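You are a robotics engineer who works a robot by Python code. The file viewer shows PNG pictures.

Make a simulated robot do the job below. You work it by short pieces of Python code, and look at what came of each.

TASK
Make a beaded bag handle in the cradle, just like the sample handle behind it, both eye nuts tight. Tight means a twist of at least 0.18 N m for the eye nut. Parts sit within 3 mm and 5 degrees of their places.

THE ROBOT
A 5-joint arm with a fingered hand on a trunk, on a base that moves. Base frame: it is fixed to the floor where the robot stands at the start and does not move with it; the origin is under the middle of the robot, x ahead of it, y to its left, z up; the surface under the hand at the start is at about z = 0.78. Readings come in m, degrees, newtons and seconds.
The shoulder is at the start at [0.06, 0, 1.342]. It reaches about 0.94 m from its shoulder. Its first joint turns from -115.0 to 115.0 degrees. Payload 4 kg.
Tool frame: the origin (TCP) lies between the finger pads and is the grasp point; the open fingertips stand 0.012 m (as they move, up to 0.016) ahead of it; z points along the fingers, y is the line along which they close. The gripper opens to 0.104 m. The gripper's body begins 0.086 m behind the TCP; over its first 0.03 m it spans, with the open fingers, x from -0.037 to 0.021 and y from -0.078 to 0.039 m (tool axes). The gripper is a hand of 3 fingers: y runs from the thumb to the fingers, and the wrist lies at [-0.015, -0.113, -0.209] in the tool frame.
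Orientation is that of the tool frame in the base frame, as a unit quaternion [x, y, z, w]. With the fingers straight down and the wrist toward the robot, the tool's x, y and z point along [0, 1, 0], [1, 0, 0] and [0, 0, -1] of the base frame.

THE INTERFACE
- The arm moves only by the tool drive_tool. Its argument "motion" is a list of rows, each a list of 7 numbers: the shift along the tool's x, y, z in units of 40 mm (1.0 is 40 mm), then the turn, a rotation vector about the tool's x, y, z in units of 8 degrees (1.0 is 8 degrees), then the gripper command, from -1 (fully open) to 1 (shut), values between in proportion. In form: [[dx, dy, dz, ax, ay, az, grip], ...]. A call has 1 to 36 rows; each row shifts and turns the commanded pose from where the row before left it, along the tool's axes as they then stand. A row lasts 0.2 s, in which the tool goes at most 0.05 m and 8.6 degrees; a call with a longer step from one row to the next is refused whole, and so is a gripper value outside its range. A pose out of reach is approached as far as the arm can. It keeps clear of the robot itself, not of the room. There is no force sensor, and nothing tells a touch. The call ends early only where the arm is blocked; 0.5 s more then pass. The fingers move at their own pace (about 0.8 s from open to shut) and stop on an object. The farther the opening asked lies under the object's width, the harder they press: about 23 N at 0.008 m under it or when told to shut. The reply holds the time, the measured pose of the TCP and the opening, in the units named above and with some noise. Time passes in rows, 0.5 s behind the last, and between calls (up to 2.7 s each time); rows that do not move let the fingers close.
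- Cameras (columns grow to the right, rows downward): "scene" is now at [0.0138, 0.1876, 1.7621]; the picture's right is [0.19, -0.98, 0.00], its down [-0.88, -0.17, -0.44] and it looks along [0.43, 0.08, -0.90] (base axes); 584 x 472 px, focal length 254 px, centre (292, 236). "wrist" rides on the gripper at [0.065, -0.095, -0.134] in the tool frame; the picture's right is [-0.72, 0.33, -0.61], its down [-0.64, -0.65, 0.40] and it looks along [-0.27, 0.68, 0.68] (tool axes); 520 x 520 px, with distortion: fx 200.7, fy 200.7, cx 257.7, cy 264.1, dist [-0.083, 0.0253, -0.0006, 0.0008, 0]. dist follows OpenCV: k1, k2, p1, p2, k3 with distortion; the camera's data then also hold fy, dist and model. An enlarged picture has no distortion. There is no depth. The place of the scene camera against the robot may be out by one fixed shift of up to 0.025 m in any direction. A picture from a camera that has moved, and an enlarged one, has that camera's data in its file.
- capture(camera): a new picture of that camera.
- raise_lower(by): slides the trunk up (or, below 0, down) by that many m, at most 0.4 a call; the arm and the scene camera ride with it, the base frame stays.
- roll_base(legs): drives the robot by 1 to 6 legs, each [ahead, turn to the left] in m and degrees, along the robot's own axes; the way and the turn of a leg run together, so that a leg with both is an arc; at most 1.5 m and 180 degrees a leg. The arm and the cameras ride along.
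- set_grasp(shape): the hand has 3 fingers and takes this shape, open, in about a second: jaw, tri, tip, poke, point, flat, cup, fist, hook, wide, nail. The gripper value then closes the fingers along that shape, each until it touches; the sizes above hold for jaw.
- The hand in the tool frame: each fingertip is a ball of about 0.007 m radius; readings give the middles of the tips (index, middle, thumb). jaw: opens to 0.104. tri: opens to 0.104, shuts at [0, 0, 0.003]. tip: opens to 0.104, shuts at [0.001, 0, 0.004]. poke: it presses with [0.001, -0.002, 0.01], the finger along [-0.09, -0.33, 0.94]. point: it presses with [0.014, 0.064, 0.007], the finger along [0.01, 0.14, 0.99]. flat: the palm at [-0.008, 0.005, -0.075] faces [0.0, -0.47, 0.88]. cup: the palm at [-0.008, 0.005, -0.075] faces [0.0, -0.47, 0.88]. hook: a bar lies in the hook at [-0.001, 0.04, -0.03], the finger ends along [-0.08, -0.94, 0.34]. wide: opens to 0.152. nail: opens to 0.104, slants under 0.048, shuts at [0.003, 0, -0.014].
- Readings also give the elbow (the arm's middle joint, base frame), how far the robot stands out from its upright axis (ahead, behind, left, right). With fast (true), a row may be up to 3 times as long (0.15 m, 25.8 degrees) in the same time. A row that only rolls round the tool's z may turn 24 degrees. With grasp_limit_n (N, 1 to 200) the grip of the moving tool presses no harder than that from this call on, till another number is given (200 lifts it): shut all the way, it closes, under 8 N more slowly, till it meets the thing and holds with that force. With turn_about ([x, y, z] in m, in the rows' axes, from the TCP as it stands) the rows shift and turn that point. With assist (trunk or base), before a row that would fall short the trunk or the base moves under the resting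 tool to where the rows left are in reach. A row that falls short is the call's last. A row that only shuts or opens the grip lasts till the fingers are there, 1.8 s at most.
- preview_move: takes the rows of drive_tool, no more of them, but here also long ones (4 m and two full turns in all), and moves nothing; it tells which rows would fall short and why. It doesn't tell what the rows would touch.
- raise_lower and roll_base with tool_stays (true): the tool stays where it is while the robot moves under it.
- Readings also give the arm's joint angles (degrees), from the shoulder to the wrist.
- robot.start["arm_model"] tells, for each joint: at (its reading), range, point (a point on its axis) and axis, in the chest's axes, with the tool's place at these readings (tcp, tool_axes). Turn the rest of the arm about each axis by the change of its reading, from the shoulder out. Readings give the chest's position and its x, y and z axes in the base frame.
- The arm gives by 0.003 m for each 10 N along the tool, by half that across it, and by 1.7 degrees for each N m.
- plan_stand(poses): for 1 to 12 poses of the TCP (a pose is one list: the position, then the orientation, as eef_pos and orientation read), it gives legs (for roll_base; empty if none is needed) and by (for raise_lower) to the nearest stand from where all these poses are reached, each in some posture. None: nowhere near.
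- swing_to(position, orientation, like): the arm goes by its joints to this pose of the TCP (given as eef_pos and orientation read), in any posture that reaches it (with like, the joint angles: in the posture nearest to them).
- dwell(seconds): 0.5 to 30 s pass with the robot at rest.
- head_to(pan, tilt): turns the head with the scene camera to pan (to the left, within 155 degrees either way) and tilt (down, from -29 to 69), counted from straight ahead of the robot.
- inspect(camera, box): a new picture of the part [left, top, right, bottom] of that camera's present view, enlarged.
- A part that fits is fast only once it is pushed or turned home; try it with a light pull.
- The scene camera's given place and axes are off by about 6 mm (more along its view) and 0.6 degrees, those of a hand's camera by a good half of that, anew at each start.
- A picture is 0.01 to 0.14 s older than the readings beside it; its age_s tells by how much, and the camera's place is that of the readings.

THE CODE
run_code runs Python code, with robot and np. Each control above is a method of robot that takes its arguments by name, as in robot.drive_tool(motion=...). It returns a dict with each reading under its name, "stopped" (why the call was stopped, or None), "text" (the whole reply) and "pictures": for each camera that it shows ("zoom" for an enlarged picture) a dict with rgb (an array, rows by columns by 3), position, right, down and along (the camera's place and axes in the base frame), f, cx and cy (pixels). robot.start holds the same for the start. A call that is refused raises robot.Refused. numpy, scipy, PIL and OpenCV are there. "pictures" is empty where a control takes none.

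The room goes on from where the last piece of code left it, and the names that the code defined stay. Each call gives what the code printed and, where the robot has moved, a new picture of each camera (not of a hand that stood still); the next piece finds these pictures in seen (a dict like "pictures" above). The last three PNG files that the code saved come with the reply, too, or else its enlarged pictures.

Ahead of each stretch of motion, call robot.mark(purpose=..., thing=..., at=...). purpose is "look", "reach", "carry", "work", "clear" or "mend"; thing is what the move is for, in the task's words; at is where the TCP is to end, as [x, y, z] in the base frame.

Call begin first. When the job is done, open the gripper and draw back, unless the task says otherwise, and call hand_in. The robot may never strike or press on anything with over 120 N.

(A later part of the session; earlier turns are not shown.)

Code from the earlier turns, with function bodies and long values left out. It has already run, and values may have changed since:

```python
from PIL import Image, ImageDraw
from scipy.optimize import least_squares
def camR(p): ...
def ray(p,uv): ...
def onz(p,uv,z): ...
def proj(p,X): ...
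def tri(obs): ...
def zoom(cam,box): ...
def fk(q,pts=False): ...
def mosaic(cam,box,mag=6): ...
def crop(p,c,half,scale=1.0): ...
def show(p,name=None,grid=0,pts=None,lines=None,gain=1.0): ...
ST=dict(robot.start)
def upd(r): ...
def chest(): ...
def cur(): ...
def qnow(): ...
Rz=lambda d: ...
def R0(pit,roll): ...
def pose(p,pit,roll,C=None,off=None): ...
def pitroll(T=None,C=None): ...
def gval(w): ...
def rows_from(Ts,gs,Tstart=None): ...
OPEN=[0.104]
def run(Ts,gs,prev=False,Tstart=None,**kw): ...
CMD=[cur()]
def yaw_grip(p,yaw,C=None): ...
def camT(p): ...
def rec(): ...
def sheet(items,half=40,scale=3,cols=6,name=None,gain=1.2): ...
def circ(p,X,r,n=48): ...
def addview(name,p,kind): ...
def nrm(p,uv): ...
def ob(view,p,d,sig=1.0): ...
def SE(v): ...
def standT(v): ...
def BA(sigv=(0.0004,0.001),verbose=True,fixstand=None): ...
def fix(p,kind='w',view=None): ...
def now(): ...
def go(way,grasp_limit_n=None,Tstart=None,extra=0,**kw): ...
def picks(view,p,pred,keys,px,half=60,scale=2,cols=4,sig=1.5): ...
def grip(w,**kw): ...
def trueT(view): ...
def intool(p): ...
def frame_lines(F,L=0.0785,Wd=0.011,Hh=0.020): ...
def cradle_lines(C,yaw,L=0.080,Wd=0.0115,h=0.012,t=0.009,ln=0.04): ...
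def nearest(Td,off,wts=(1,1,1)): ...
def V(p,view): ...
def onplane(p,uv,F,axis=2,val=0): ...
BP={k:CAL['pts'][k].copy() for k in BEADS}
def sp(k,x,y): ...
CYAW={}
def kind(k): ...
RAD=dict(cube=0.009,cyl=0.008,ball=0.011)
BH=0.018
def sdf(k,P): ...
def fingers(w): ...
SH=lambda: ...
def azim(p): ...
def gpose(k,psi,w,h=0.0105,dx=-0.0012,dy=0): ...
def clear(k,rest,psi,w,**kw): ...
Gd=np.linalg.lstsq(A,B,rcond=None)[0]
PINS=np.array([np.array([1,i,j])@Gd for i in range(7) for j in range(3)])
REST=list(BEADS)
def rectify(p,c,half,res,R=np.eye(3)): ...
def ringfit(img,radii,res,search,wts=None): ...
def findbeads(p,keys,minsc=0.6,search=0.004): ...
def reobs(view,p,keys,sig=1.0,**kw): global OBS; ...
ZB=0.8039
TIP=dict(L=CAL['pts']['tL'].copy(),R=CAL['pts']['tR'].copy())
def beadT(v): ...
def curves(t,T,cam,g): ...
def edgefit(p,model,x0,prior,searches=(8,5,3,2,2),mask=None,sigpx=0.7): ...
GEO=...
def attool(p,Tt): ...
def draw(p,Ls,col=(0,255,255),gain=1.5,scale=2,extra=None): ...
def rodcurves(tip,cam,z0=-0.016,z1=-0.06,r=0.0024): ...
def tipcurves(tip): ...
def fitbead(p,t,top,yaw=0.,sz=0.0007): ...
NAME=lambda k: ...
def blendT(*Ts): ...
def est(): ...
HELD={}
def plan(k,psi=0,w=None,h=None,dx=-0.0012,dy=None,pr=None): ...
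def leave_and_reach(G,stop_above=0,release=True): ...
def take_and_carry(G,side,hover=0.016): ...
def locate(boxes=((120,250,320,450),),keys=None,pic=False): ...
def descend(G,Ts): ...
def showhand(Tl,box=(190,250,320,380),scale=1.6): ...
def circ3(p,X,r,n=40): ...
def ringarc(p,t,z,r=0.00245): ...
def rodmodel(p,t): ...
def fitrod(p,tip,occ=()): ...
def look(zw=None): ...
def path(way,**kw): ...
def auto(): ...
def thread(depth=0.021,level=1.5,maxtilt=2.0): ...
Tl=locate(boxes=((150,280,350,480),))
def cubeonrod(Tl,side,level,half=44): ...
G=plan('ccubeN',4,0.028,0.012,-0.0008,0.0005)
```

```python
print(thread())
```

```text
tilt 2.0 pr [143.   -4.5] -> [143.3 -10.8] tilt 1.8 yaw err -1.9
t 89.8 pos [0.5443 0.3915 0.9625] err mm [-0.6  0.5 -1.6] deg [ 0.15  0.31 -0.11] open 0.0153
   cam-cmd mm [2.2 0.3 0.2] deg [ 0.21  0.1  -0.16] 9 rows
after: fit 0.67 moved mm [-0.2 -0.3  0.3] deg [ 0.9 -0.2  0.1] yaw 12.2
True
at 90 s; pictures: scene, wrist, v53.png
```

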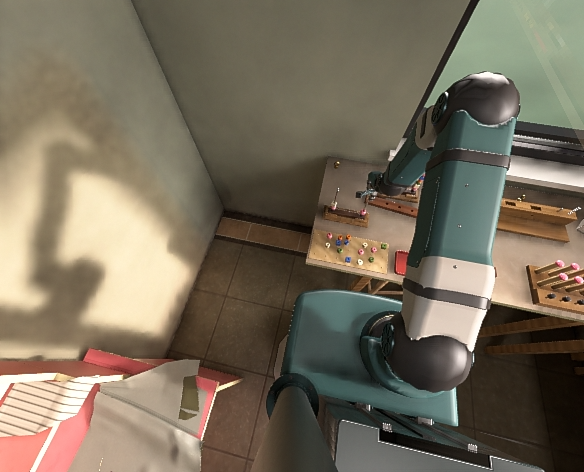

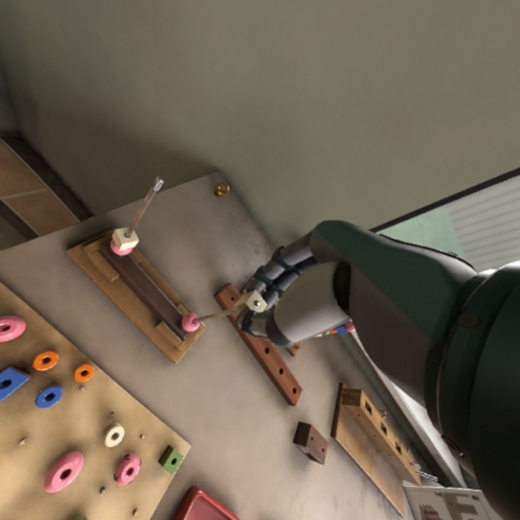

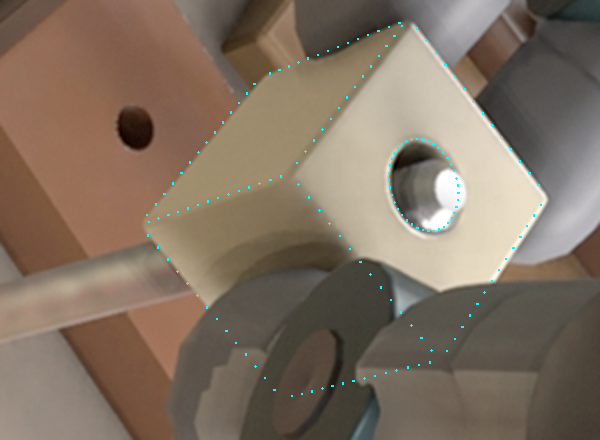

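```python
def soft_release():
    robot.mark(purpose='clear',thing=NAME(HELD['k']),at=(CMD[0][:3,3]+[0,0,0.03]).round(4).tolist())
    r=upd(robot.drive_tool(motion=[[0,0,0,0,0,0,gval(w)] for w in(0.012,0.016,0.020,0.028)]));OPEN[0]=0.028;print('t',r['t'])
soft_release();cubeonrod(est(),'R',3)
for psi in(0,-8):
    for h_ in(0.0105,0.0115):
        for dx_ in(-0.0012,0.0005): print(psi,h_,dx_,plan('grR',psi,None,h_,dx_,0.002)['info'])
```

```text
t 91.3
cube R 3 fit 0.87 off [-0.   0.6 -0.3] yaw 3.0
0 0.0105 -0.0012 grR pr [143.   0.] clear 7.0 (crack) own 3.3 pin 0.9 board 3.5
0 0.0105 0.0005 grR pr [143.   0.] clear 6.6 (crack) own 2.8 pin 0.5 board 3.5
0 0.0115 -0.0012 grR pr [143.   0.] clear 7.3 (crack) own 3.4 pin 1.8 board 4.5
0 0.0115 0.0005 grR pr [143.   0.] clear 7.0 (crack) own 2.9 pin 1.4 board 4.5
-8 0.0105 -0.0012 grR pr [142.7   9. ] clear 6.0 (crack) own 3.4 pin 0.7 board 2.6
-8 0.0105 0.0005 grR pr [142.7   9. ] clear 6.1 (crack) own 2.8 pin 0.8 board 2.4
-8 0.0115 -0.0012 grR pr [142.7   9. ] clear 6.3 (crack) own 3.5 pin 1.6 board 3.6
-8 0.0115 0.0005 grR pr [142.7   9. ] clear 6.3 (crack) own 3.0 pin 1.6 board 3.4
at 91 s; pictures: scene, wrist, v54.png
```

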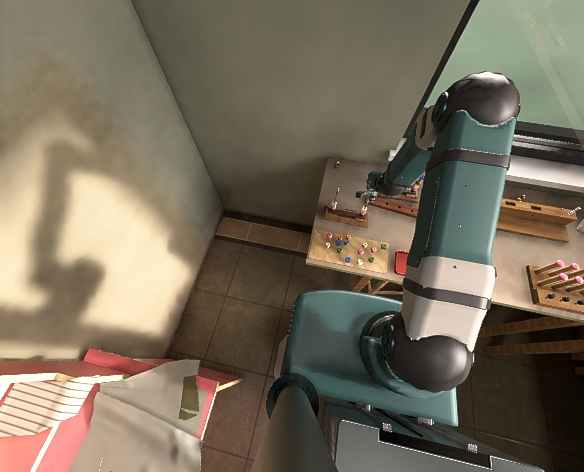

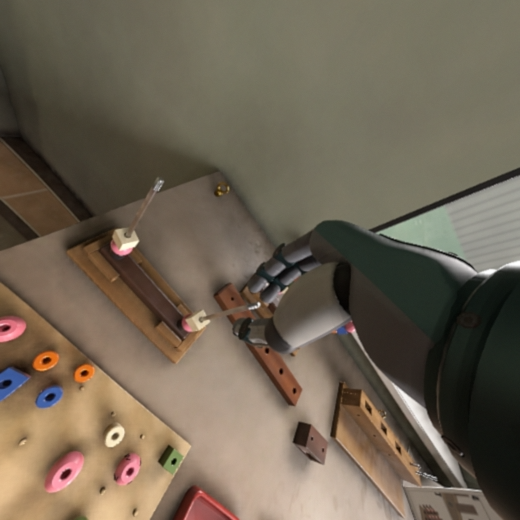

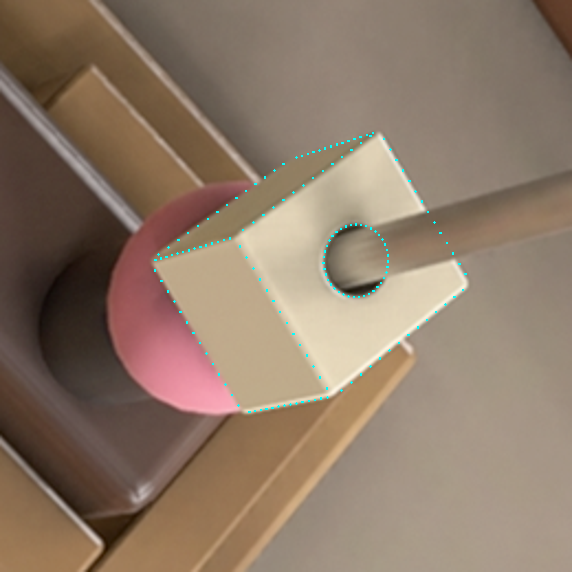

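```python
G=plan('grR',0,None,0.0112);leave_and_reach(G,release=False);take_and_carry(G,'R');auto()
```

```text
grR pr [143.   0.] clear 7.2 (crack) own 3.4 pin 1.5 board 4.2
t 94.4 pos [0.3783 0.284  0.7996] err mm [-1.8 -1.5 -1.2] deg [ 0.07  0.08 -0.04] open 0.03
   cam-cmd mm [-0.1 -2.   0.8] deg [-0.   -0.23 -0.07] 14 rows
t 95.1 open 0.0162 [[0.0058, 0.0159, 0.0036], [-0.0106, 0.0125, 0.0044], [0.0014, -0.017, 0.0032]] [0.3774, 0.2844, 0.8005]
t 98.2 pos [0.5433 0.39   0.9992] err mm [-1.3 -0.3 -0.8] deg [-0.06 -0.24  0.2 ] open 0.0137
   cam-cmd mm [ 0.1 -1.  -1.1] deg [ 0.01 -0.32  0.14] 13 rows
[[0.0068, 0.0139, 0.0041], [-0.0108, 0.0113, 0.0039], [-0.0002, -0.0161, 0.0027]]
fit 0.71 top-pred [-1.3  0.5 -1.2] tilt,yaw [-3.8 -1.1  0. ] bottom in tool [-1.6  0.8 16.8] | rod 0.93 [-0.5  0.9  0. ]
tilt 4.0 pr [142.8  -0.1] -> [142.8   6.6] tilt 0.0 yaw err -19.7
t 100.3 pos [0.544  0.3897 0.9642] err mm [-1.5 -1.1 -0.7] deg [0.01 0.01 0.17] open 0.0138
   cam-cmd mm [-0.1  1.1  0.9] deg [-0.12  0.09  0.07] 9 rows
after: fit 0.67 moved mm [ 1.  -0.4 -1.3] deg [-1.1 -0.3 -0. ] yaw -5.6
threaded: False
at 100 s; pictures: scene, wrist, v55.png, v56.png
```

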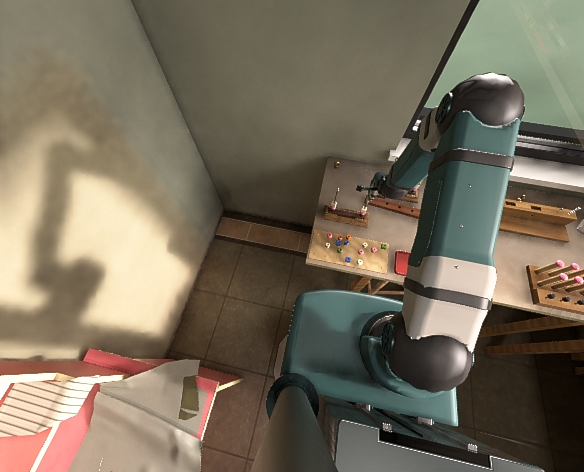

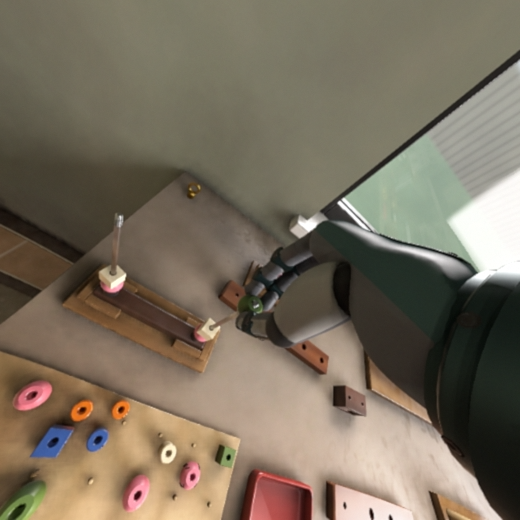

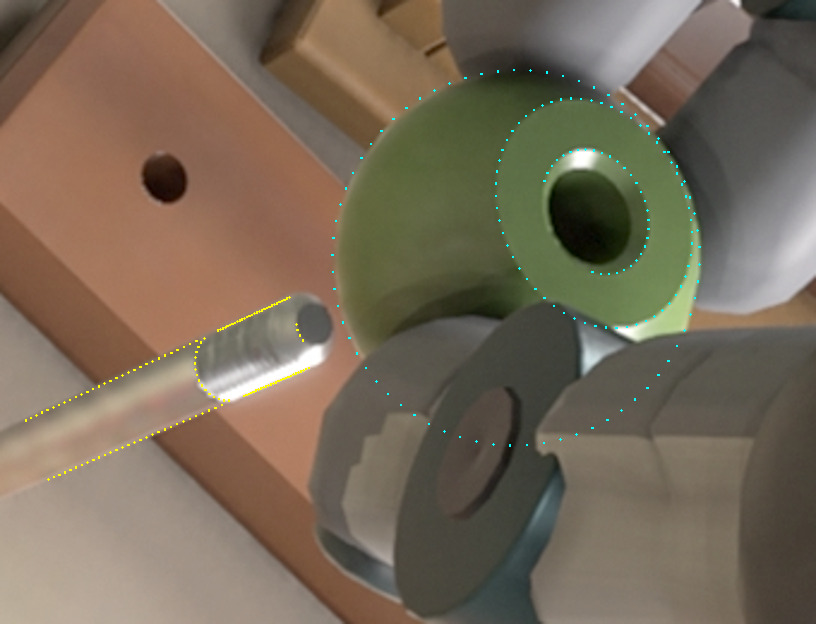

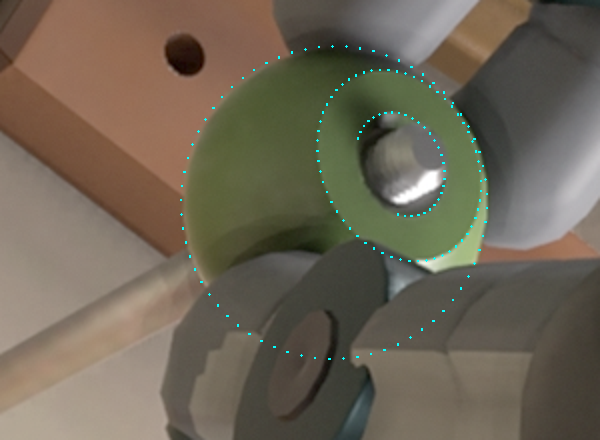

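```python
def scan(k,w,pits=range(130,181,3),rolls=range(-90,91,6),hs_=(0.011,0.012,0.013),dys=(0.0,0.002),n=6,hmax=0.016):
    out=[]
    for pi_ in pits:
        for ro in rolls:
            for h_ in hs_:
                for dy_ in dys:
                    c=BP[k].copy();c[2]=ZB-BH+h_;T=pose(c,pi_,ro,off=[-0.001,dy_,0.0037])[0];P=fingers(w)@T[:3,:3].T+T[:3,3];hh=P[[0,4,8],2]-(ZB-BH)
                    if hh.min()<0.0087 or hh.max()>hmax: continue
                    cl=min(sdf(o,P).min() for o in REST if o!=k)-0.007;own=sdf(k,P).min()-0.007
                    pn=np.linalg.norm(P[:,None]-np.c_[PINS,np.full(21,ZB-BH+0.003)][None],axis=2).min()-0.0085
                    out.append((round(min(cl,own,pn+0.001)*1e3,1),pi_,ro,h_,dy_,(hh*1e3).round(1).tolist(),round(cl*1e3,1),round(own*1e3,1),round(pn*1e3,1),round(np.degrees(np.arctan2(T[1,1],T[0,1])))))
    out.sort(key=lambda v:-v[0]);print(k)
    for o in out[:n]: print('  ',[float(v) if isinstance(v,np.floating) else v for v in o])
scan('or2',0.023);scan('or1',0.023,n=3);scan('grL',0.028,n=3)
```

```text
or2
   [1.9, 142, -36, 0.013, 0.002, [9.2, 15.4, 14.2], 1.9, 2.5, 4.7, 50]
   [1.6, 142, -36, 0.013, 0.0, [9.1, 15.2, 14.1], 1.6, 3.5, 3.9, 50]
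   [1.1, 139, -36, 0.012, 0.002, [8.8, 15.4, 12.2], 1.1, 2.6, 3.1, 50]
   [0.9, 148, -30, 0.013, 0.002, [8.8, 13.3, 15.7], 0.9, 2.4, 6.6, 45]
   [0.7, 139, -36, 0.012, 0.0, [8.7, 15.3, 12.2], 0.7, 3.5, 2.3, 50]
   [0.7, 145, -30, 0.013, 0.0, [9.2, 14.1, 14.5], 0.7, 3.5, 5.0, 45]
or1
   [0.5, 142, -36, 0.013, 0.002, [9.2, 15.4, 14.2], 0.5, 2.5, 10.2, 55]
   [0.4, 139, -36, 0.012, 0.002, [8.8, 15.4, 12.2], 0.4, 2.6, 10.2, 54]
   [-0.6, 142, -36, 0.013, 0.0, [9.1, 15.2, 14.1], -0.6, 3.5, 11.9, 55]
grL
   [-0.1, 136, -6, 0.013, 0.002, [14.7, 16.0, 10.2], -0.1, 3.0, 4.6, 29]
   [-0.3, 136, 0, 0.013, 0.002, [15.3, 15.3, 10.2], -0.3, 3.1, 4.8, 24]
   [-0.4, 136, -6, 0.012, 0.002, [13.7, 15.0, 9.2], -0.4, 2.7, 3.7, 29]
at 100 s; pictures: none, as the robot has not moved
```

```python
def info(k,pr,w,h,dx,dy):
    G=plan(k,0,w,h,dx,dy,pr);T=G['T'];P=fingers(w)@T[:3,:3].T+T[:3,3];print((w,h,dx,dy),G['info'],'heights',((P[[0,4,8],2]-ZB+BH)*1e3).round(1),'yaw',np.degrees(np.arctan2(T[1,1],T[0,1])).round(0))
for pr_ in((140,-36),(138,-40),(139,-38)):
    for dx_ in(-0.001,0.001):
        for w_,dy_ in((0.024,0.002),(0.026,0.003)): info('or1',pr_,w_,0.012,dx_,dy_)
REST.remove('or1')
for psi in(0,-5,5):
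    for dx_ in(-0.001,-0.003): print(psi,dx_,plan('bcubeF',psi,0.025,0.013,dx_,-0.0015)['info'])
REST.append('or1')
```

```text
(0.024, 0.012, -0.001, 0.002) or1 pr [140. -36.] clear 0.8 (bcubeF) own 3.1 pin 10.5 board 1.6 heights [ 8.6 15.  12.6] yaw 55.0
(0.026, 0.012, -0.001, 0.003) or1 pr [140. -36.] clear -0.3 (bcyl) own 3.1 pin 10.5 board 1.6 heights [ 8.6 15.  12.7] yaw 54.0
(0.024, 0.012, 0.001, 0.002) or1 pr [140. -36.] clear -0.4 (bcyl) own 2.5 pin 10.2 board 2.3 heights [ 9.3 15.8 13.3] yaw 54.0
(0.026, 0.012, 0.001, 0.003) or1 pr [140. -36.] clear -1.7 (bcyl) own 2.5 pin 10.2 board 2.3 heights [ 9.3 15.8 13.4] yaw 54.0
(0.024, 0.012, -0.001, 0.002) or1 pr [138. -40.] clear -0.0 (bcyl) own 3.0 pin 10.4 board 1.3 heights [ 8.3 15.7 12.4] yaw 58.0
(0.026, 0.012, -0.001, 0.003) or1 pr [138. -40.] clear -1.4 (bcyl) own 3.0 pin 10.4 board 1.3 heights [ 8.3 15.7 12.4] yaw 58.0
(0.024, 0.012, 0.001, 0.002) or1 pr [138. -40.] clear -1.1 (bcyl) own 2.5 pin 10.1 board 2.2 heights [ 9.2 16.5 13.2] yaw 58.0
(0.026, 0.012, 0.001, 0.003) or1 pr [138. -40.] clear -2.6 (bcyl) own 2.5 pin 10.1 board 2.2 heights [ 9.2 16.5 13.3] yaw 57.0
(0.024, 0.012, -0.001, 0.002) or1 pr [139. -38.] clear 0.4 (bcyl) own 3.0 pin 10.5 board 1.5 heights [ 8.5 15.3 12.5] yaw 56.0
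(0.026, 0.012, -0.001, 0.003) or1 pr [139. -38.] clear -0.9 (bcyl) own 3.0 pin 10.5 board 1.5 heights [ 8.5 15.3 12.5] yaw 56.0
(0.024, 0.012, 0.001, 0.002) or1 pr [139. -38.] clear -0.8 (bcyl) own 2.5 pin 10.2 board 2.3 heights [ 9.3 16.1 13.3] yaw 56.0
(0.026, 0.012, 0.001, 0.003) or1 pr [139. -38.] clear -2.2 (bcyl) own 2.5 pin 10.2 board 2.3 heights [ 9.3 16.1 13.4] yaw 56.0
0 -0.001 bcubeF pr [143.   0.] clear 0.3 (grL) own 2.0 pin 1.9 board 6.0
0 -0.003 bcubeF pr [143.   0.] clear 1.0 (grL) own 2.2 pin 1.8 board 6.0
-5 -0.001 bcubeF pr [142.9   5.7] clear 1.0 (grL) own 2.0 pin 2.1 board 5.4
-5 -0.003 bcubeF pr [142.9   5.7] clear 1.9 (grL) own 2.0 pin 1.6 board 5.5
5 -0.001 bcubeF pr [142.9  -5.6] clear -0.1 (grL) own 1.9 pin 1.8 board 5.6
5 -0.003 bcubeF pr [142.9  -5.6] clear 0.2 (grL) own 2.2 pin 1.7 board 5.5
at 100 s; pictures: none, as the robot has not moved
```

```python
for pr_ in((141,-36),(140,-39)):
    for dx_ in(-0.001,0.0005):
        for w_,dy_ in((0.023,0.002),(0.022,0.001)): info('or2',pr_,w_,0.0125,dx_,dy_)
G=plan('or2',0,0.023,0.0125,0.0,0.0015,(140.5,-37));leave_and_reach(G,stop_above=0.026)
Tl=locate(boxes=((130,270,330,470),));print(ST['fingertips']);showhand(Tl,(200,255,300,355))
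```

```text
(0.023, 0.0125, -0.001, 0.002) or2 pr [141. -36.] clear 1.5 (bcyl) own 2.6 pin 4.0 board 1.9 heights [ 8.9 15.2 13.4] yaw 50.0
(0.022, 0.0125, -0.001, 0.001) or2 pr [141. -36.] clear 1.2 (bcyl) own 3.0 pin 3.4 board 1.9 heights [ 8.9 15.2 13.3] yaw 50.0
(0.023, 0.0125, 0.0005, 0.002) or2 pr [141. -36.] clear 2.9 (bcyl) own 2.1 pin 4.1 board 2.5 heights [ 9.5 15.7 13.9] yaw 50.0
(0.022, 0.0125, 0.0005, 0.001) or2 pr [141. -36.] clear 2.7 (bcyl) own 2.6 pin 3.4 board 2.4 heights [ 9.4 15.7 13.8] yaw 50.0
(0.023, 0.0125, -0.001, 0.002) or2 pr [140. -39.] clear 2.1 (bcyl) own 2.5 pin 3.7 board 1.6 heights [ 8.6 15.5 13.4] yaw 53.0
(0.022, 0.0125, -0.001, 0.001) or2 pr [140. -39.] clear 1.8 (bcyl) own 3.0 pin 3.1 board 1.6 heights [ 8.6 15.5 13.3] yaw 53.0
(0.023, 0.0125, 0.0005, 0.002) or2 pr [140. -39.] clear 3.5 (bcyl) own 2.1 pin 3.9 board 2.3 heights [ 9.3 16.1 14. ] yaw 52.0
(0.022, 0.0125, 0.0005, 0.001) or2 pr [140. -39.] clear 3.2 (bcyl) own 2.6 pin 3.3 board 2.2 heights [ 9.2 16.1 13.9] yaw 52.0
or2 pr [140.5 -37. ] clear 2.5 (bcyl) own 2.7 pin 3.7 board 2.2
t 101.4 open 0.0319 [[0.0049, 0.0227, 0.004], [-0.0113, 0.0228, 0.0035], [-0.0003, -0.0237, 0.0021]] [0.5441, 0.3897, 0.9644]
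t 104.6 pos [0.4324 0.4007 0.8279] err mm [-1.2 -1.6  0. ] deg [-0.05 -0.06 -0.11] open 0.025
   cam-cmd mm [ 0.3 -1.5 -0. ] deg [ 0.08 -0.05 -0.04] 14 rows
located from ['grL', 'or2', 'bcyl', 'pinkM', 'ccylR', 'crack', 'gcube'] corr mm [-0.6 -2.2 -0.4] deg [ 0.1  -0.06 -0.09] worst 0.9
[[0.0064, 0.0192, 0.0034], [-0.0105, 0.0188, 0.0041], [-0.0005, -0.0197, 0.0028]]
at 105 s; pictures: scene, wrist, v57.png
```

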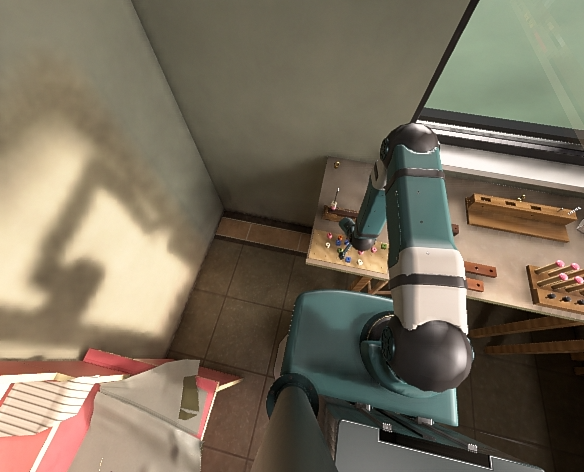

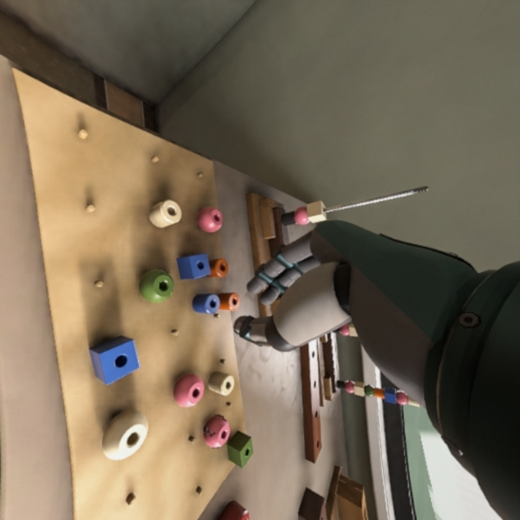

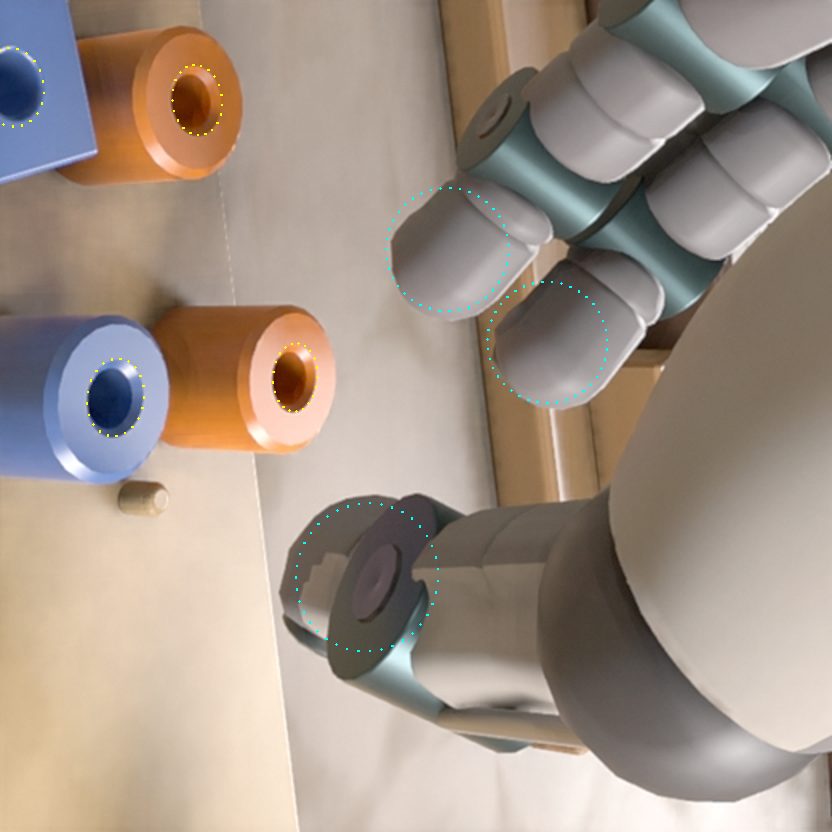

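```python
zk=intool(zoom('wrist',(200,255,300,355)))
T=G['T']
for xk in(0.007,0.009):
    pts=np.array([onplane(zk,np.array(uv)/1.6,np.eye(4),0,xk) for uv in[(378,582),(343,680),(328,640),(345,565),(415,495),(436,520),(405,635)]]);print((pts*1e3).round(1).tolist())
    Pw=pts@T[:3,:3].T+T[:3,3];print(((Pw[:,2]-ZB+BH)*1e3).round(1),(sdf('bcyl',Pw)*1e3).round(1))
for xk in(0.013,0.015):
    pts=np.array([onplane(zk,np.array(uv)/1.6,np.eye(4),0,xk) for uv in[(493,117),(460,170),(458,150),(528,68)]]);print((pts*1e3).round(1).tolist())
    Pw=pts@T[:3,:3].T+T[:3,3];print(((Pw[:,2]-ZB+BH)*1e3).round(1),(sdf('or1',Pw)*1e3).round(1))
```

```text
[[7.0, -29.0, -14.6], [7.0, -38.5, -15.8], [7.0, -33.8, -10.2], [7.0, -25.5, -7.1], [7.0, -19.9, -14.6], [7.0, -24.0, -20.2], [7.0, -35.7, -22.8]]
[28.5 30.2 24.7 21.4 27.9 33.3 36.4] [11.3 17.7 11.6  5.1  9.9 15.3 20.5]
[[9.0, -31.1, -18.6], [9.0, -40.4, -19.8], [9.0, -35.8, -14.3], [9.0, -27.8, -11.4], [9.0, -22.4, -18.6], [9.0, -26.3, -24.0], [9.0, -37.6, -26.5]]
[31.6 33.1 27.9 24.7 31.  36.2 39.2] [14.4 20.5 14.   7.4 13.  18.2 23.7]
[[13.0, 29.5, -7.2], [13.0, 21.9, -5.3], [13.0, 26.8, -2.1], [13.0, 36.1, -10.2]]
[15.9 14.6 11.4 18.3] [15.5 11.5 15.  20. ]
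[[15.0, 24.9, -11.9], [15.0, 17.6, -10.0], [15.0, 22.3, -7.0], [15.0, 31.3, -14.8]]
[19.8 18.5 15.4 22.1] [ 9.9  6.5  9.5 14.7]
at 105 s; pictures: 424_zoom.png
```

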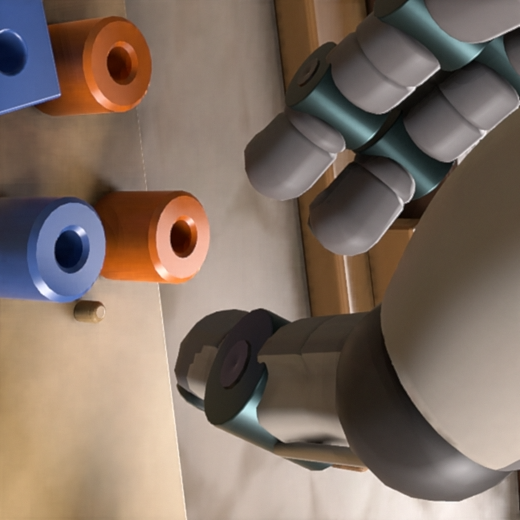

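```python
descend(G,Tl);take_and_carry(G,'R',hover=0.02)
```

```text
t 106.7 pos [0.4317 0.403  0.8009] err mm [-1.9  0.7 -1. ] deg [ 0.21 -0.   -0.04] open 0.0232
   cam-cmd mm [-1.   1.1 -0.9] deg [ 0.3  -0.07  0.01] 5 rows
t 108.1 open 0.009 [[0.0062, 0.0188, 0.0046], [-0.0109, 0.0051, 0.003], [0.0011, -0.0118, 0.0031]] [0.4338, 0.4037, 0.8008]
t 111.0 pos [0.5456 0.3918 1.0042] err mm [ 0.7  2.2 -0.9] deg [0.05 0.24 0.27] open 0.0
   cam-cmd mm [-0.1  3.3 -0.1] deg [0.15 0.18 0.3 ] 12 rows
[[0.0062, 0.0058, 0.0041], [-0.0107, 0.0022, 0.0037], [0.0001, -0.0029, 0.002]]
fit 0.37 top-pred [-3.9 -2.3 -0. ] tilt,yaw [-5.1  1.3 -0. ] bottom in tool [ 5.5 -3.5 16. ] | rod 0.88 [0.3 0.  0. ]
at 111 s; pictures: scene, wrist, v58.png
```

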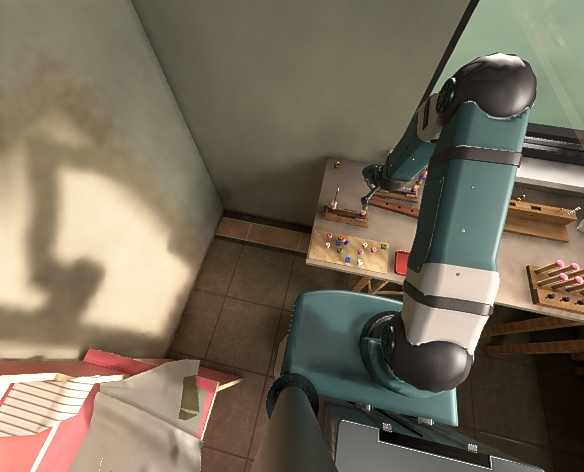

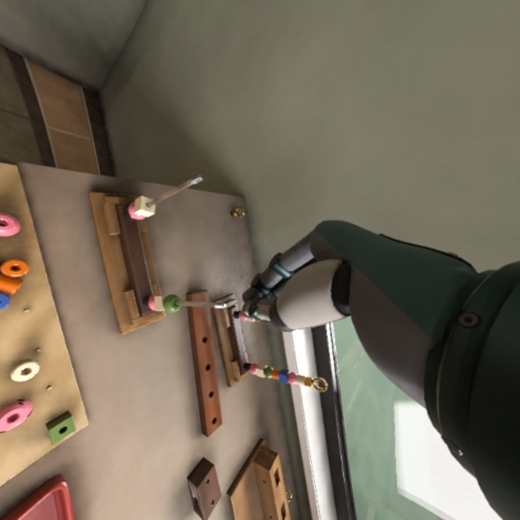

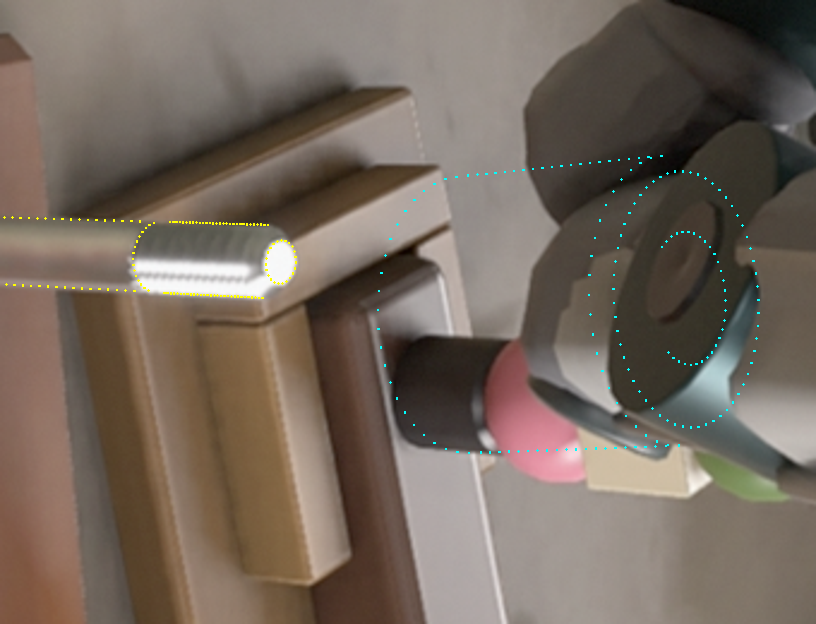

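```python
REST.append('or2')
s=fix(seen['scene'],'s');u=proj(s,[0.42,0.40,0.80]);zs=fix(zoom('scene',[u[0]-48,u[1]-39,u[0]+49,u[1]+39]),'s')
show(crop(zs,(292,236),(240,170),2.2),grid=50,gain=1.3)
zw=attool(zoom('wrist',[0,240,86,326]),est());show(zw,grid=50,gain=1.2)
```

```text
at 111 s; pictures: v59.png, v60.png
```

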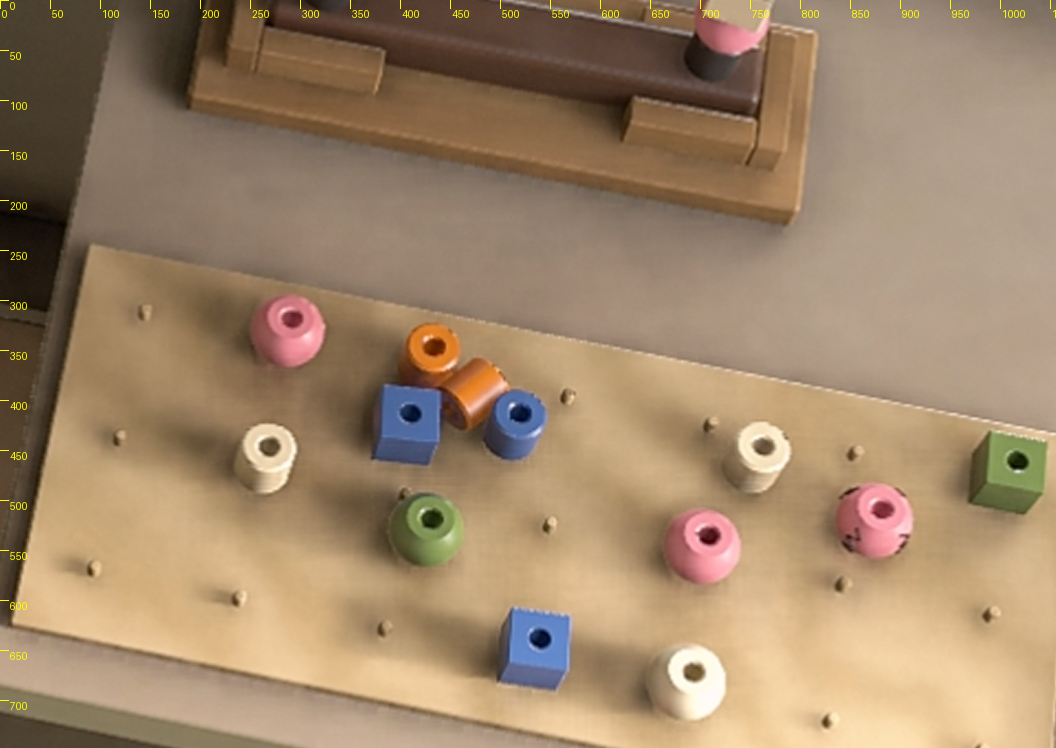

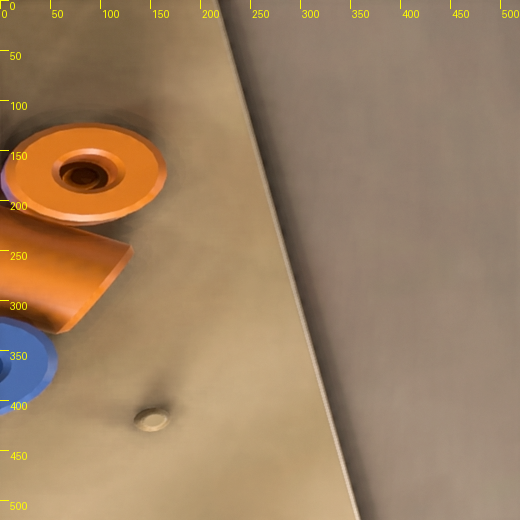

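```python
f=findbeads(zs,[k for k in REST if k!='or2'],minsc=0.4,search=0.006);print({k:(round(v[1],2),(v[2]*1e3).round(1).tolist()) for k,v in f.items()})
sh=np.median([v[2] for v in f.values()],0);zs2=dict(zs);zs2['position']=zs['position']-np.r_[sh,0]
def lyingT(x):
    T=np.eye(4);a=np.array([np.cos(x[2]),np.sin(x[2]),0]);T[:3,2]=a;T[:3,0]=[0,0,1];T[:3,1]=np.cross(a,[0,0,1]);T[:3,3]=np.array([x[0],x[1],ZB-BH+0.0085])+a*0.009;return T
def lyingcurves(p,x):
    T=lyingT(x);o=(np.linalg.inv(T)@np.r_[p['position'],1])[:3];az=np.arctan2(o[1],o[0]);R=0.00847;b=np.arccos(R/np.hypot(*o[:2]));C=[]
    for z in(-0.001,-0.017):
        a=az+np.linspace(-b,b,20);C.append(np.c_[R*np.cos(a),R*np.sin(a),np.full(20,z)])
    for s in(1,-1): C.append(np.c_[np.full(14,R*np.cos(az+s*b)),np.full(14,R*np.sin(az+s*b)),np.linspace(-0.001,-0.017,14)])
    return [c@T[:3,:3].T+T[:3,3] for c in C]
c=crop(zs2,proj(zs2,[0.412,0.416,0.795]),60);x0=np.r_[onz(zs2,(np.array([473,394])/2.2+[52,66]),ZB-0.0095)[:2],np.radians(-11)]
xl,q_=edgefit(c,lambda x:lyingcurves(c,x),x0,lambda x:np.r_[(x[:2]-x0[:2])/0.002,(x[2]-x0[2])/0.2],searches=(3,2,2));print(xl[:2],np.degrees(xl[2]),q_)
show(draw(c,lyingcurves(c,xl),scale=7,gain=1.2,extra=curves('cube',beadT(np.r_[BP['bcubeF'],0,0,np.radians(19.8)]),c['position'],GEO['cube'])+curves('cyl',beadT(np.r_[BP['bcyl'],0,0,0]),c['position'],GEO['cyl'])))
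```

```text
{'ccylL': (np.float64(0.83), [0.4, -1.6]), 'pinkF': (np.float64(0.78), [0.4, -1.3]), 'grL': (np.float64(0.77), [0.4, -1.2]), 'bcubeF': (np.float64(0.94), [0.4, -1.7]), 'bcubeN': (np.float64(0.95), [0.0, -1.6]), 'bcyl': (np.float64(0.83), [0.0, -1.3]), 'pinkM': (np.float64(0.8), [0.4, -1.7]), 'cball': (np.float64(0.79), [0.4, -1.6]), 'ccylR': (np.float64(0.84), [0.0, -1.7]), 'crack': (np.float64(0.77), [0.4, -1.3]), 'gcube': (np.float64(0.87), [0.9, -1.7]), 'or1': (np.float64(0.85), [0.4, -0.8])}
[0.412  0.4167] -9.066575731282741 0.6029411764705882
at 111 s; pictures: v61.png
```

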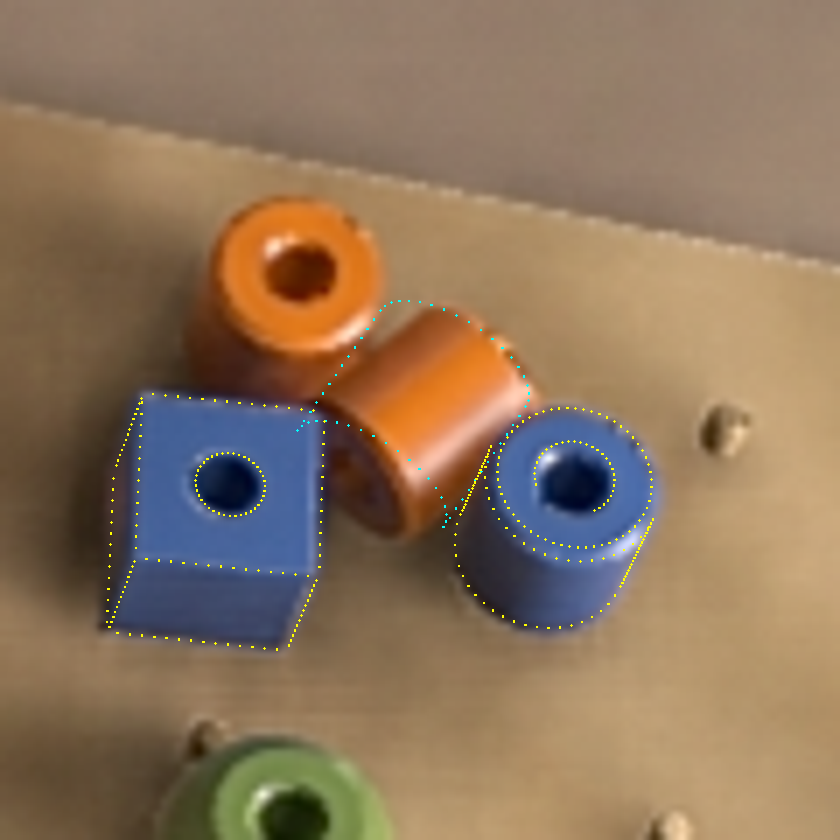

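```python
REST.remove('or2');HELD.clear()
CA=Rz(19.8);CO=np.r_[BP['bcubeF'][:2],ZB-BH]
cw=lambda X,Y,h:CO+CA@np.array([X,Y,h])*1e-3
TH=np.array([0,-0.037,0.0027])
robot.mark(purpose='mend',thing='slide the blue cube bead away from the fallen orange tube bead',at=(cw(25,-18,10)+[0,0,0.003]).round(4).tolist())
Ts=est();p0=(Ts@np.r_[TH,1])[:3];pr0=pitroll(Ts);e=cw(-12,-18.5,38)
r=go([(*(p0+[-0.05,-0.01,0.0]),*(0.75*pr0+0.25*np.array([143,0])),0.03),(*(e+[0,0,0.04]),143,0,0.06),(*e,143,0,0.06)],off=TH,v=0.038,acc=0.013,vend=0.006,blend=0.016,Tstart=Ts)
Tl=locate(boxes=((130,240,330,440),));print(ST['fingertips'])
zl=attool(zoom('wrist',(195,262,295,362)),Tl);show(crop(zl,(260,260),260,2),grid=50,gain=1.2)
```

```text
t 113.9 pos [0.4221 0.422  0.8258] err mm [-0.3 -0.2 -0.8] deg [-0.12  0.23  0.1 ] open 0.0574
   cam-cmd mm [ 1.1 -0.7 -0.2] deg [-0.06  0.08  0.11] 12 rows
located from ['ccylL', 'pinkF', 'grL', 'bcubeF', 'pinkM', 'ccylR', 'crack', 'or1'] corr mm [ 0.1 -0.6 -0.1] deg [-0.03 -0.    0.16] worst 1.6
[[0.0058, 0.0369, 0.0034], [-0.0111, 0.0365, 0.0034], [-0.0017, -0.0375, 0.003]]
at 114 s; pictures: scene, wrist, v62.png
```

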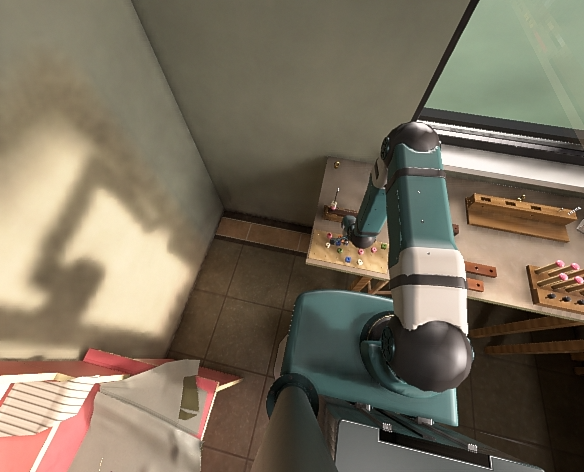

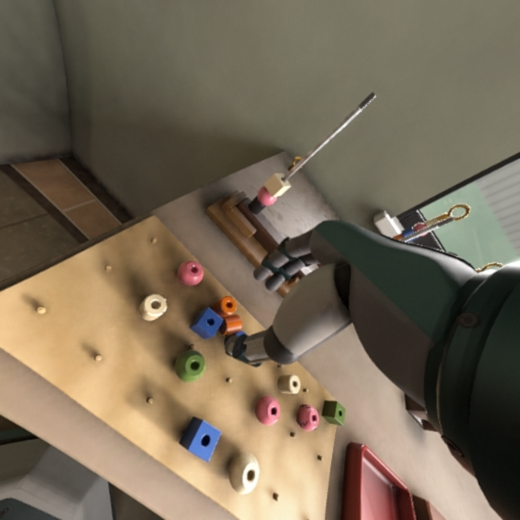

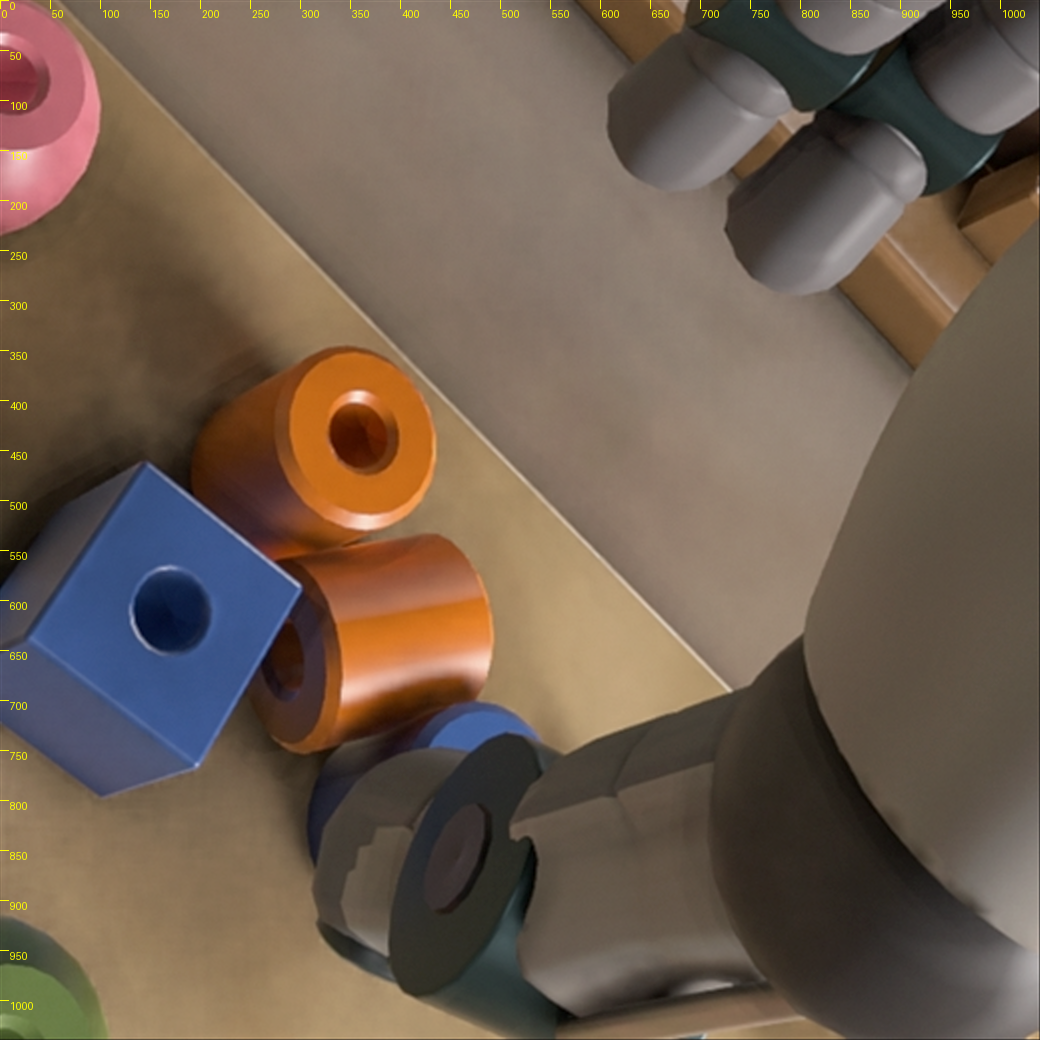

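```python
def lyingcurves(p,x):
    T=lyingT(x);o=(np.linalg.inv(T)@np.r_[p['position'],1])[:3];az=np.arctan2(o[1],o[0]);R=0.00847;b=np.arccos(R/np.hypot(*o[:2]));C=[]
    cir=lambda r,z,a:np.c_[r*np.cos(a),r*np.sin(a),np.full(len(a),z)]
    for z in(-0.001,-0.017): C.append(cir(R,z,az+np.linspace(-b,b,20)))
    for s in(1,-1): C.append(np.c_[np.full(14,R*np.cos(az+s*b)),np.full(14,R*np.sin(az+s*b)),np.linspace(-0.001,-0.017,14)])
    ze=0 if o[2]>-0.009 else -0.018;a=np.linspace(0,2*np.pi,30);C+=[cir(0.00746,ze,a),cir(0.00387,ze,a)]
    return [c@T[:3,:3].T+T[:3,3] for c in C]
def fitlying(p,c0,yaws):
    best=None
    for y in yaws:
        for d in[(0,0),(.002,0),(-.002,0),(0,.002),(0,-.002)]:
            x0=np.r_[np.array(c0[:2])+d,np.radians(y)]
            x,q_=edgefit(p,lambda x:lyingcurves(p,x),x0,lambda x:np.r_[(x[:2]-x0[:2])/0.004,(x[2]-x0[2])/0.3],searches=(8,5,3,2))
            if best is None or q_>best[1]: best=(x,q_)
    return best
xl,q_=fitlying(zl,onz(zl,(370/2,640/2),ZB-0.0095),(-35,-25,-15));print(xl[:2],np.degrees(xl[2]),q_,'cube axes',(CA.T@(np.r_[xl[:2],0]-CO))[:2]*1e3)
f=findbeads(zl,['or1','bcubeF']);print({k:(v[2]*1e3).round(1) for k,v in f.items()})
for k,v in f.items(): BP[k][:2]+=v[2]
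def topview(thumb=(),lying=None,extra=(),c=(0.40,0.42),half=0.075,S=5000):
    n=int(2*half*S);im=Image.new('RGB',(n,n),(235,220,180));d=ImageDraw.Draw(im);px=lambda p:(n/2-(p[1]-c[1])*S,n/2-(p[0]-c[0])*S)
    def disc(p,r,**kw): x,y=px(p);d.ellipse([x-r*S,y-r*S,x+r*S,y+r*S],**kw)
    for p in PINS: disc(p,0.0018,fill=(90,60,20))
    for k in REST:
        if kind(k)=='cube': d.polygon([px(BP[k]+Rz(CYAW[k])@np.array([a,b,0])*0.0089) for a,b in((1,1),(-1,1),(-1,-1),(1,-1))],fill=(80,100,220))
        else: disc(BP[k],RAD[kind(k)],fill=(200,140,140))
        d.text(px(BP[k]),k,fill=(0,0,0))
    if lying is not None: d.polygon([px(np.r_[lying[:2],0]+Rz(np.degrees(lying[2]))@np.array([a*0.009,b*0.0085,0])) for a,b in((1,1),(-1,1),(-1,-1),(1,-1))],fill=(255,130,0))
    for p in thumb: disc(p,0.007,outline=(0,0,0))
    for p in extra: disc(p,0.007,outline=(255,0,0))
    e0=np.array([1,-1,0])@Gd+Rz(13.8)[:2,0]*EDGE;e1=np.array([1,7,0])@Gd+Rz(13.8)[:2,0]*EDGE;d.line([px(e0),px(e1)],fill=(0,0,0))
    return np.array(im)
e_=onz(zl,(600/2,560/2),ZB-BH);EDGE=(e_[:2]-Gd[0])@Rz(13.8)[:2,0];print('edge',EDGE)
CYAW['bcubeF']=19.8
A_=topview([cw(-12,-18.5,0),cw(-5,-16.8,0),cw(-1,-15.5,0),cw(-1,6,0)],xl);B_=draw(crop(zl,(170,310),150),lyingcurves(zl,xl),scale=2.5);show(np.hstack([A_,B_]))
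```

```text
[0.4119 0.4158] -25.632548788831315 0.703125 cube axes [ 12.9618 -19.6322]
{'or1': array([-0.1,  0.1]), 'bcubeF': array([-0.1, -0.1])}
edge 0.02080495322887795
at 114 s; pictures: v63.png
```

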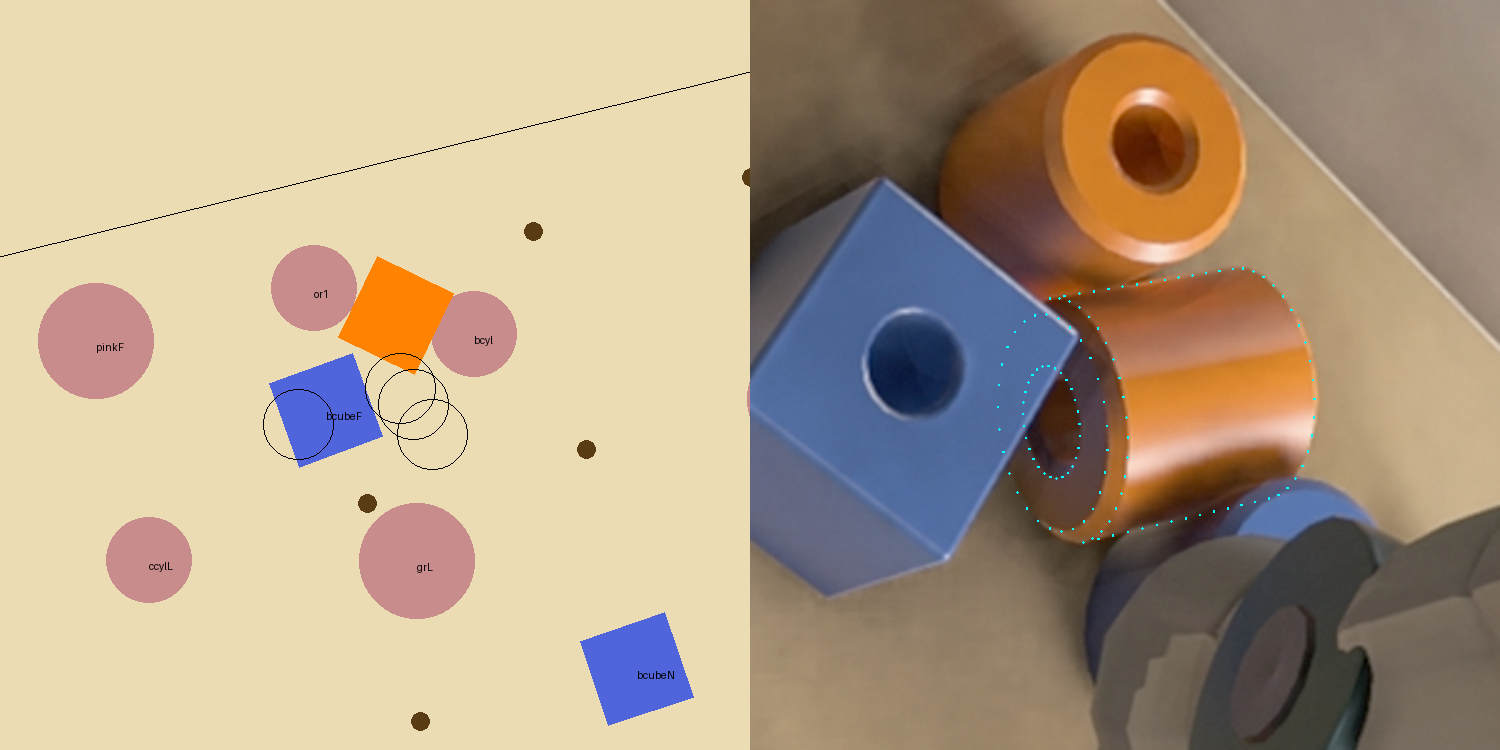

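```python
way=[cw(-12,-18.5,20),cw(-12,-18.5,10),cw(-5,-16.8,10),cw(-1.5,-15.3,10),cw(-1,6,10),cw(-1.5,1,12)]
r=go([(*p_,143,0,0.06) for p_ in way],off=TH,v=0.006,acc=0.004,blend=0.003,Tstart=Tl)
G=plan('or1',-10,0.024,0.0115);P=G['T'][:3,3];Ts=CMD[0].copy();p0=Ts[:3,3]
robot.mark(purpose='reach',thing='orange tube bead',at=P.round(4).tolist())
r=go([(*(p0+[0,0,0.028]),143,0,0.055),(*(P+[0,0,0.028]),*G['pr'],0.024)],v=0.016,acc=0.008,blend=0.008,Tstart=Ts)
REST.remove('bcubeF');Tl=locate(boxes=((130,240,330,440),));REST.append('bcubeF')
zl=attool(zoom('wrist',(175,255,295,375)),Tl);show(crop(zl,(260,260),260,2),grid=50,gain=1.2)
```

```text
t 117.1 pos [0.425  0.4454 0.7977] err mm [-0.  -0.2 -2.9] deg [-0.07 -0.1   0.14] open 0.0579
   cam-cmd mm [ 0.2  1.4 -1.4] deg [ 0.07 -0.05  0.04] 13 rows
t 118.8 pos [0.4134 0.4345 0.8291] err mm [-1.3  2.1 -0.1] deg [ 0.18  0.35 -0.05] open 0.0287
   cam-cmd mm [0.3 1.4 0.5] deg [ 0.14  0.25 -0.13] 6 rows
located from ['ccylL', 'pinkF', 'grL', 'pinkM', 'ccylR', 'or1'] corr mm [-0.  -0.7 -0.5] deg [ 0.02  0.01 -0.08] worst 4.9
at 119 s; pictures: scene, wrist, v64.png
```

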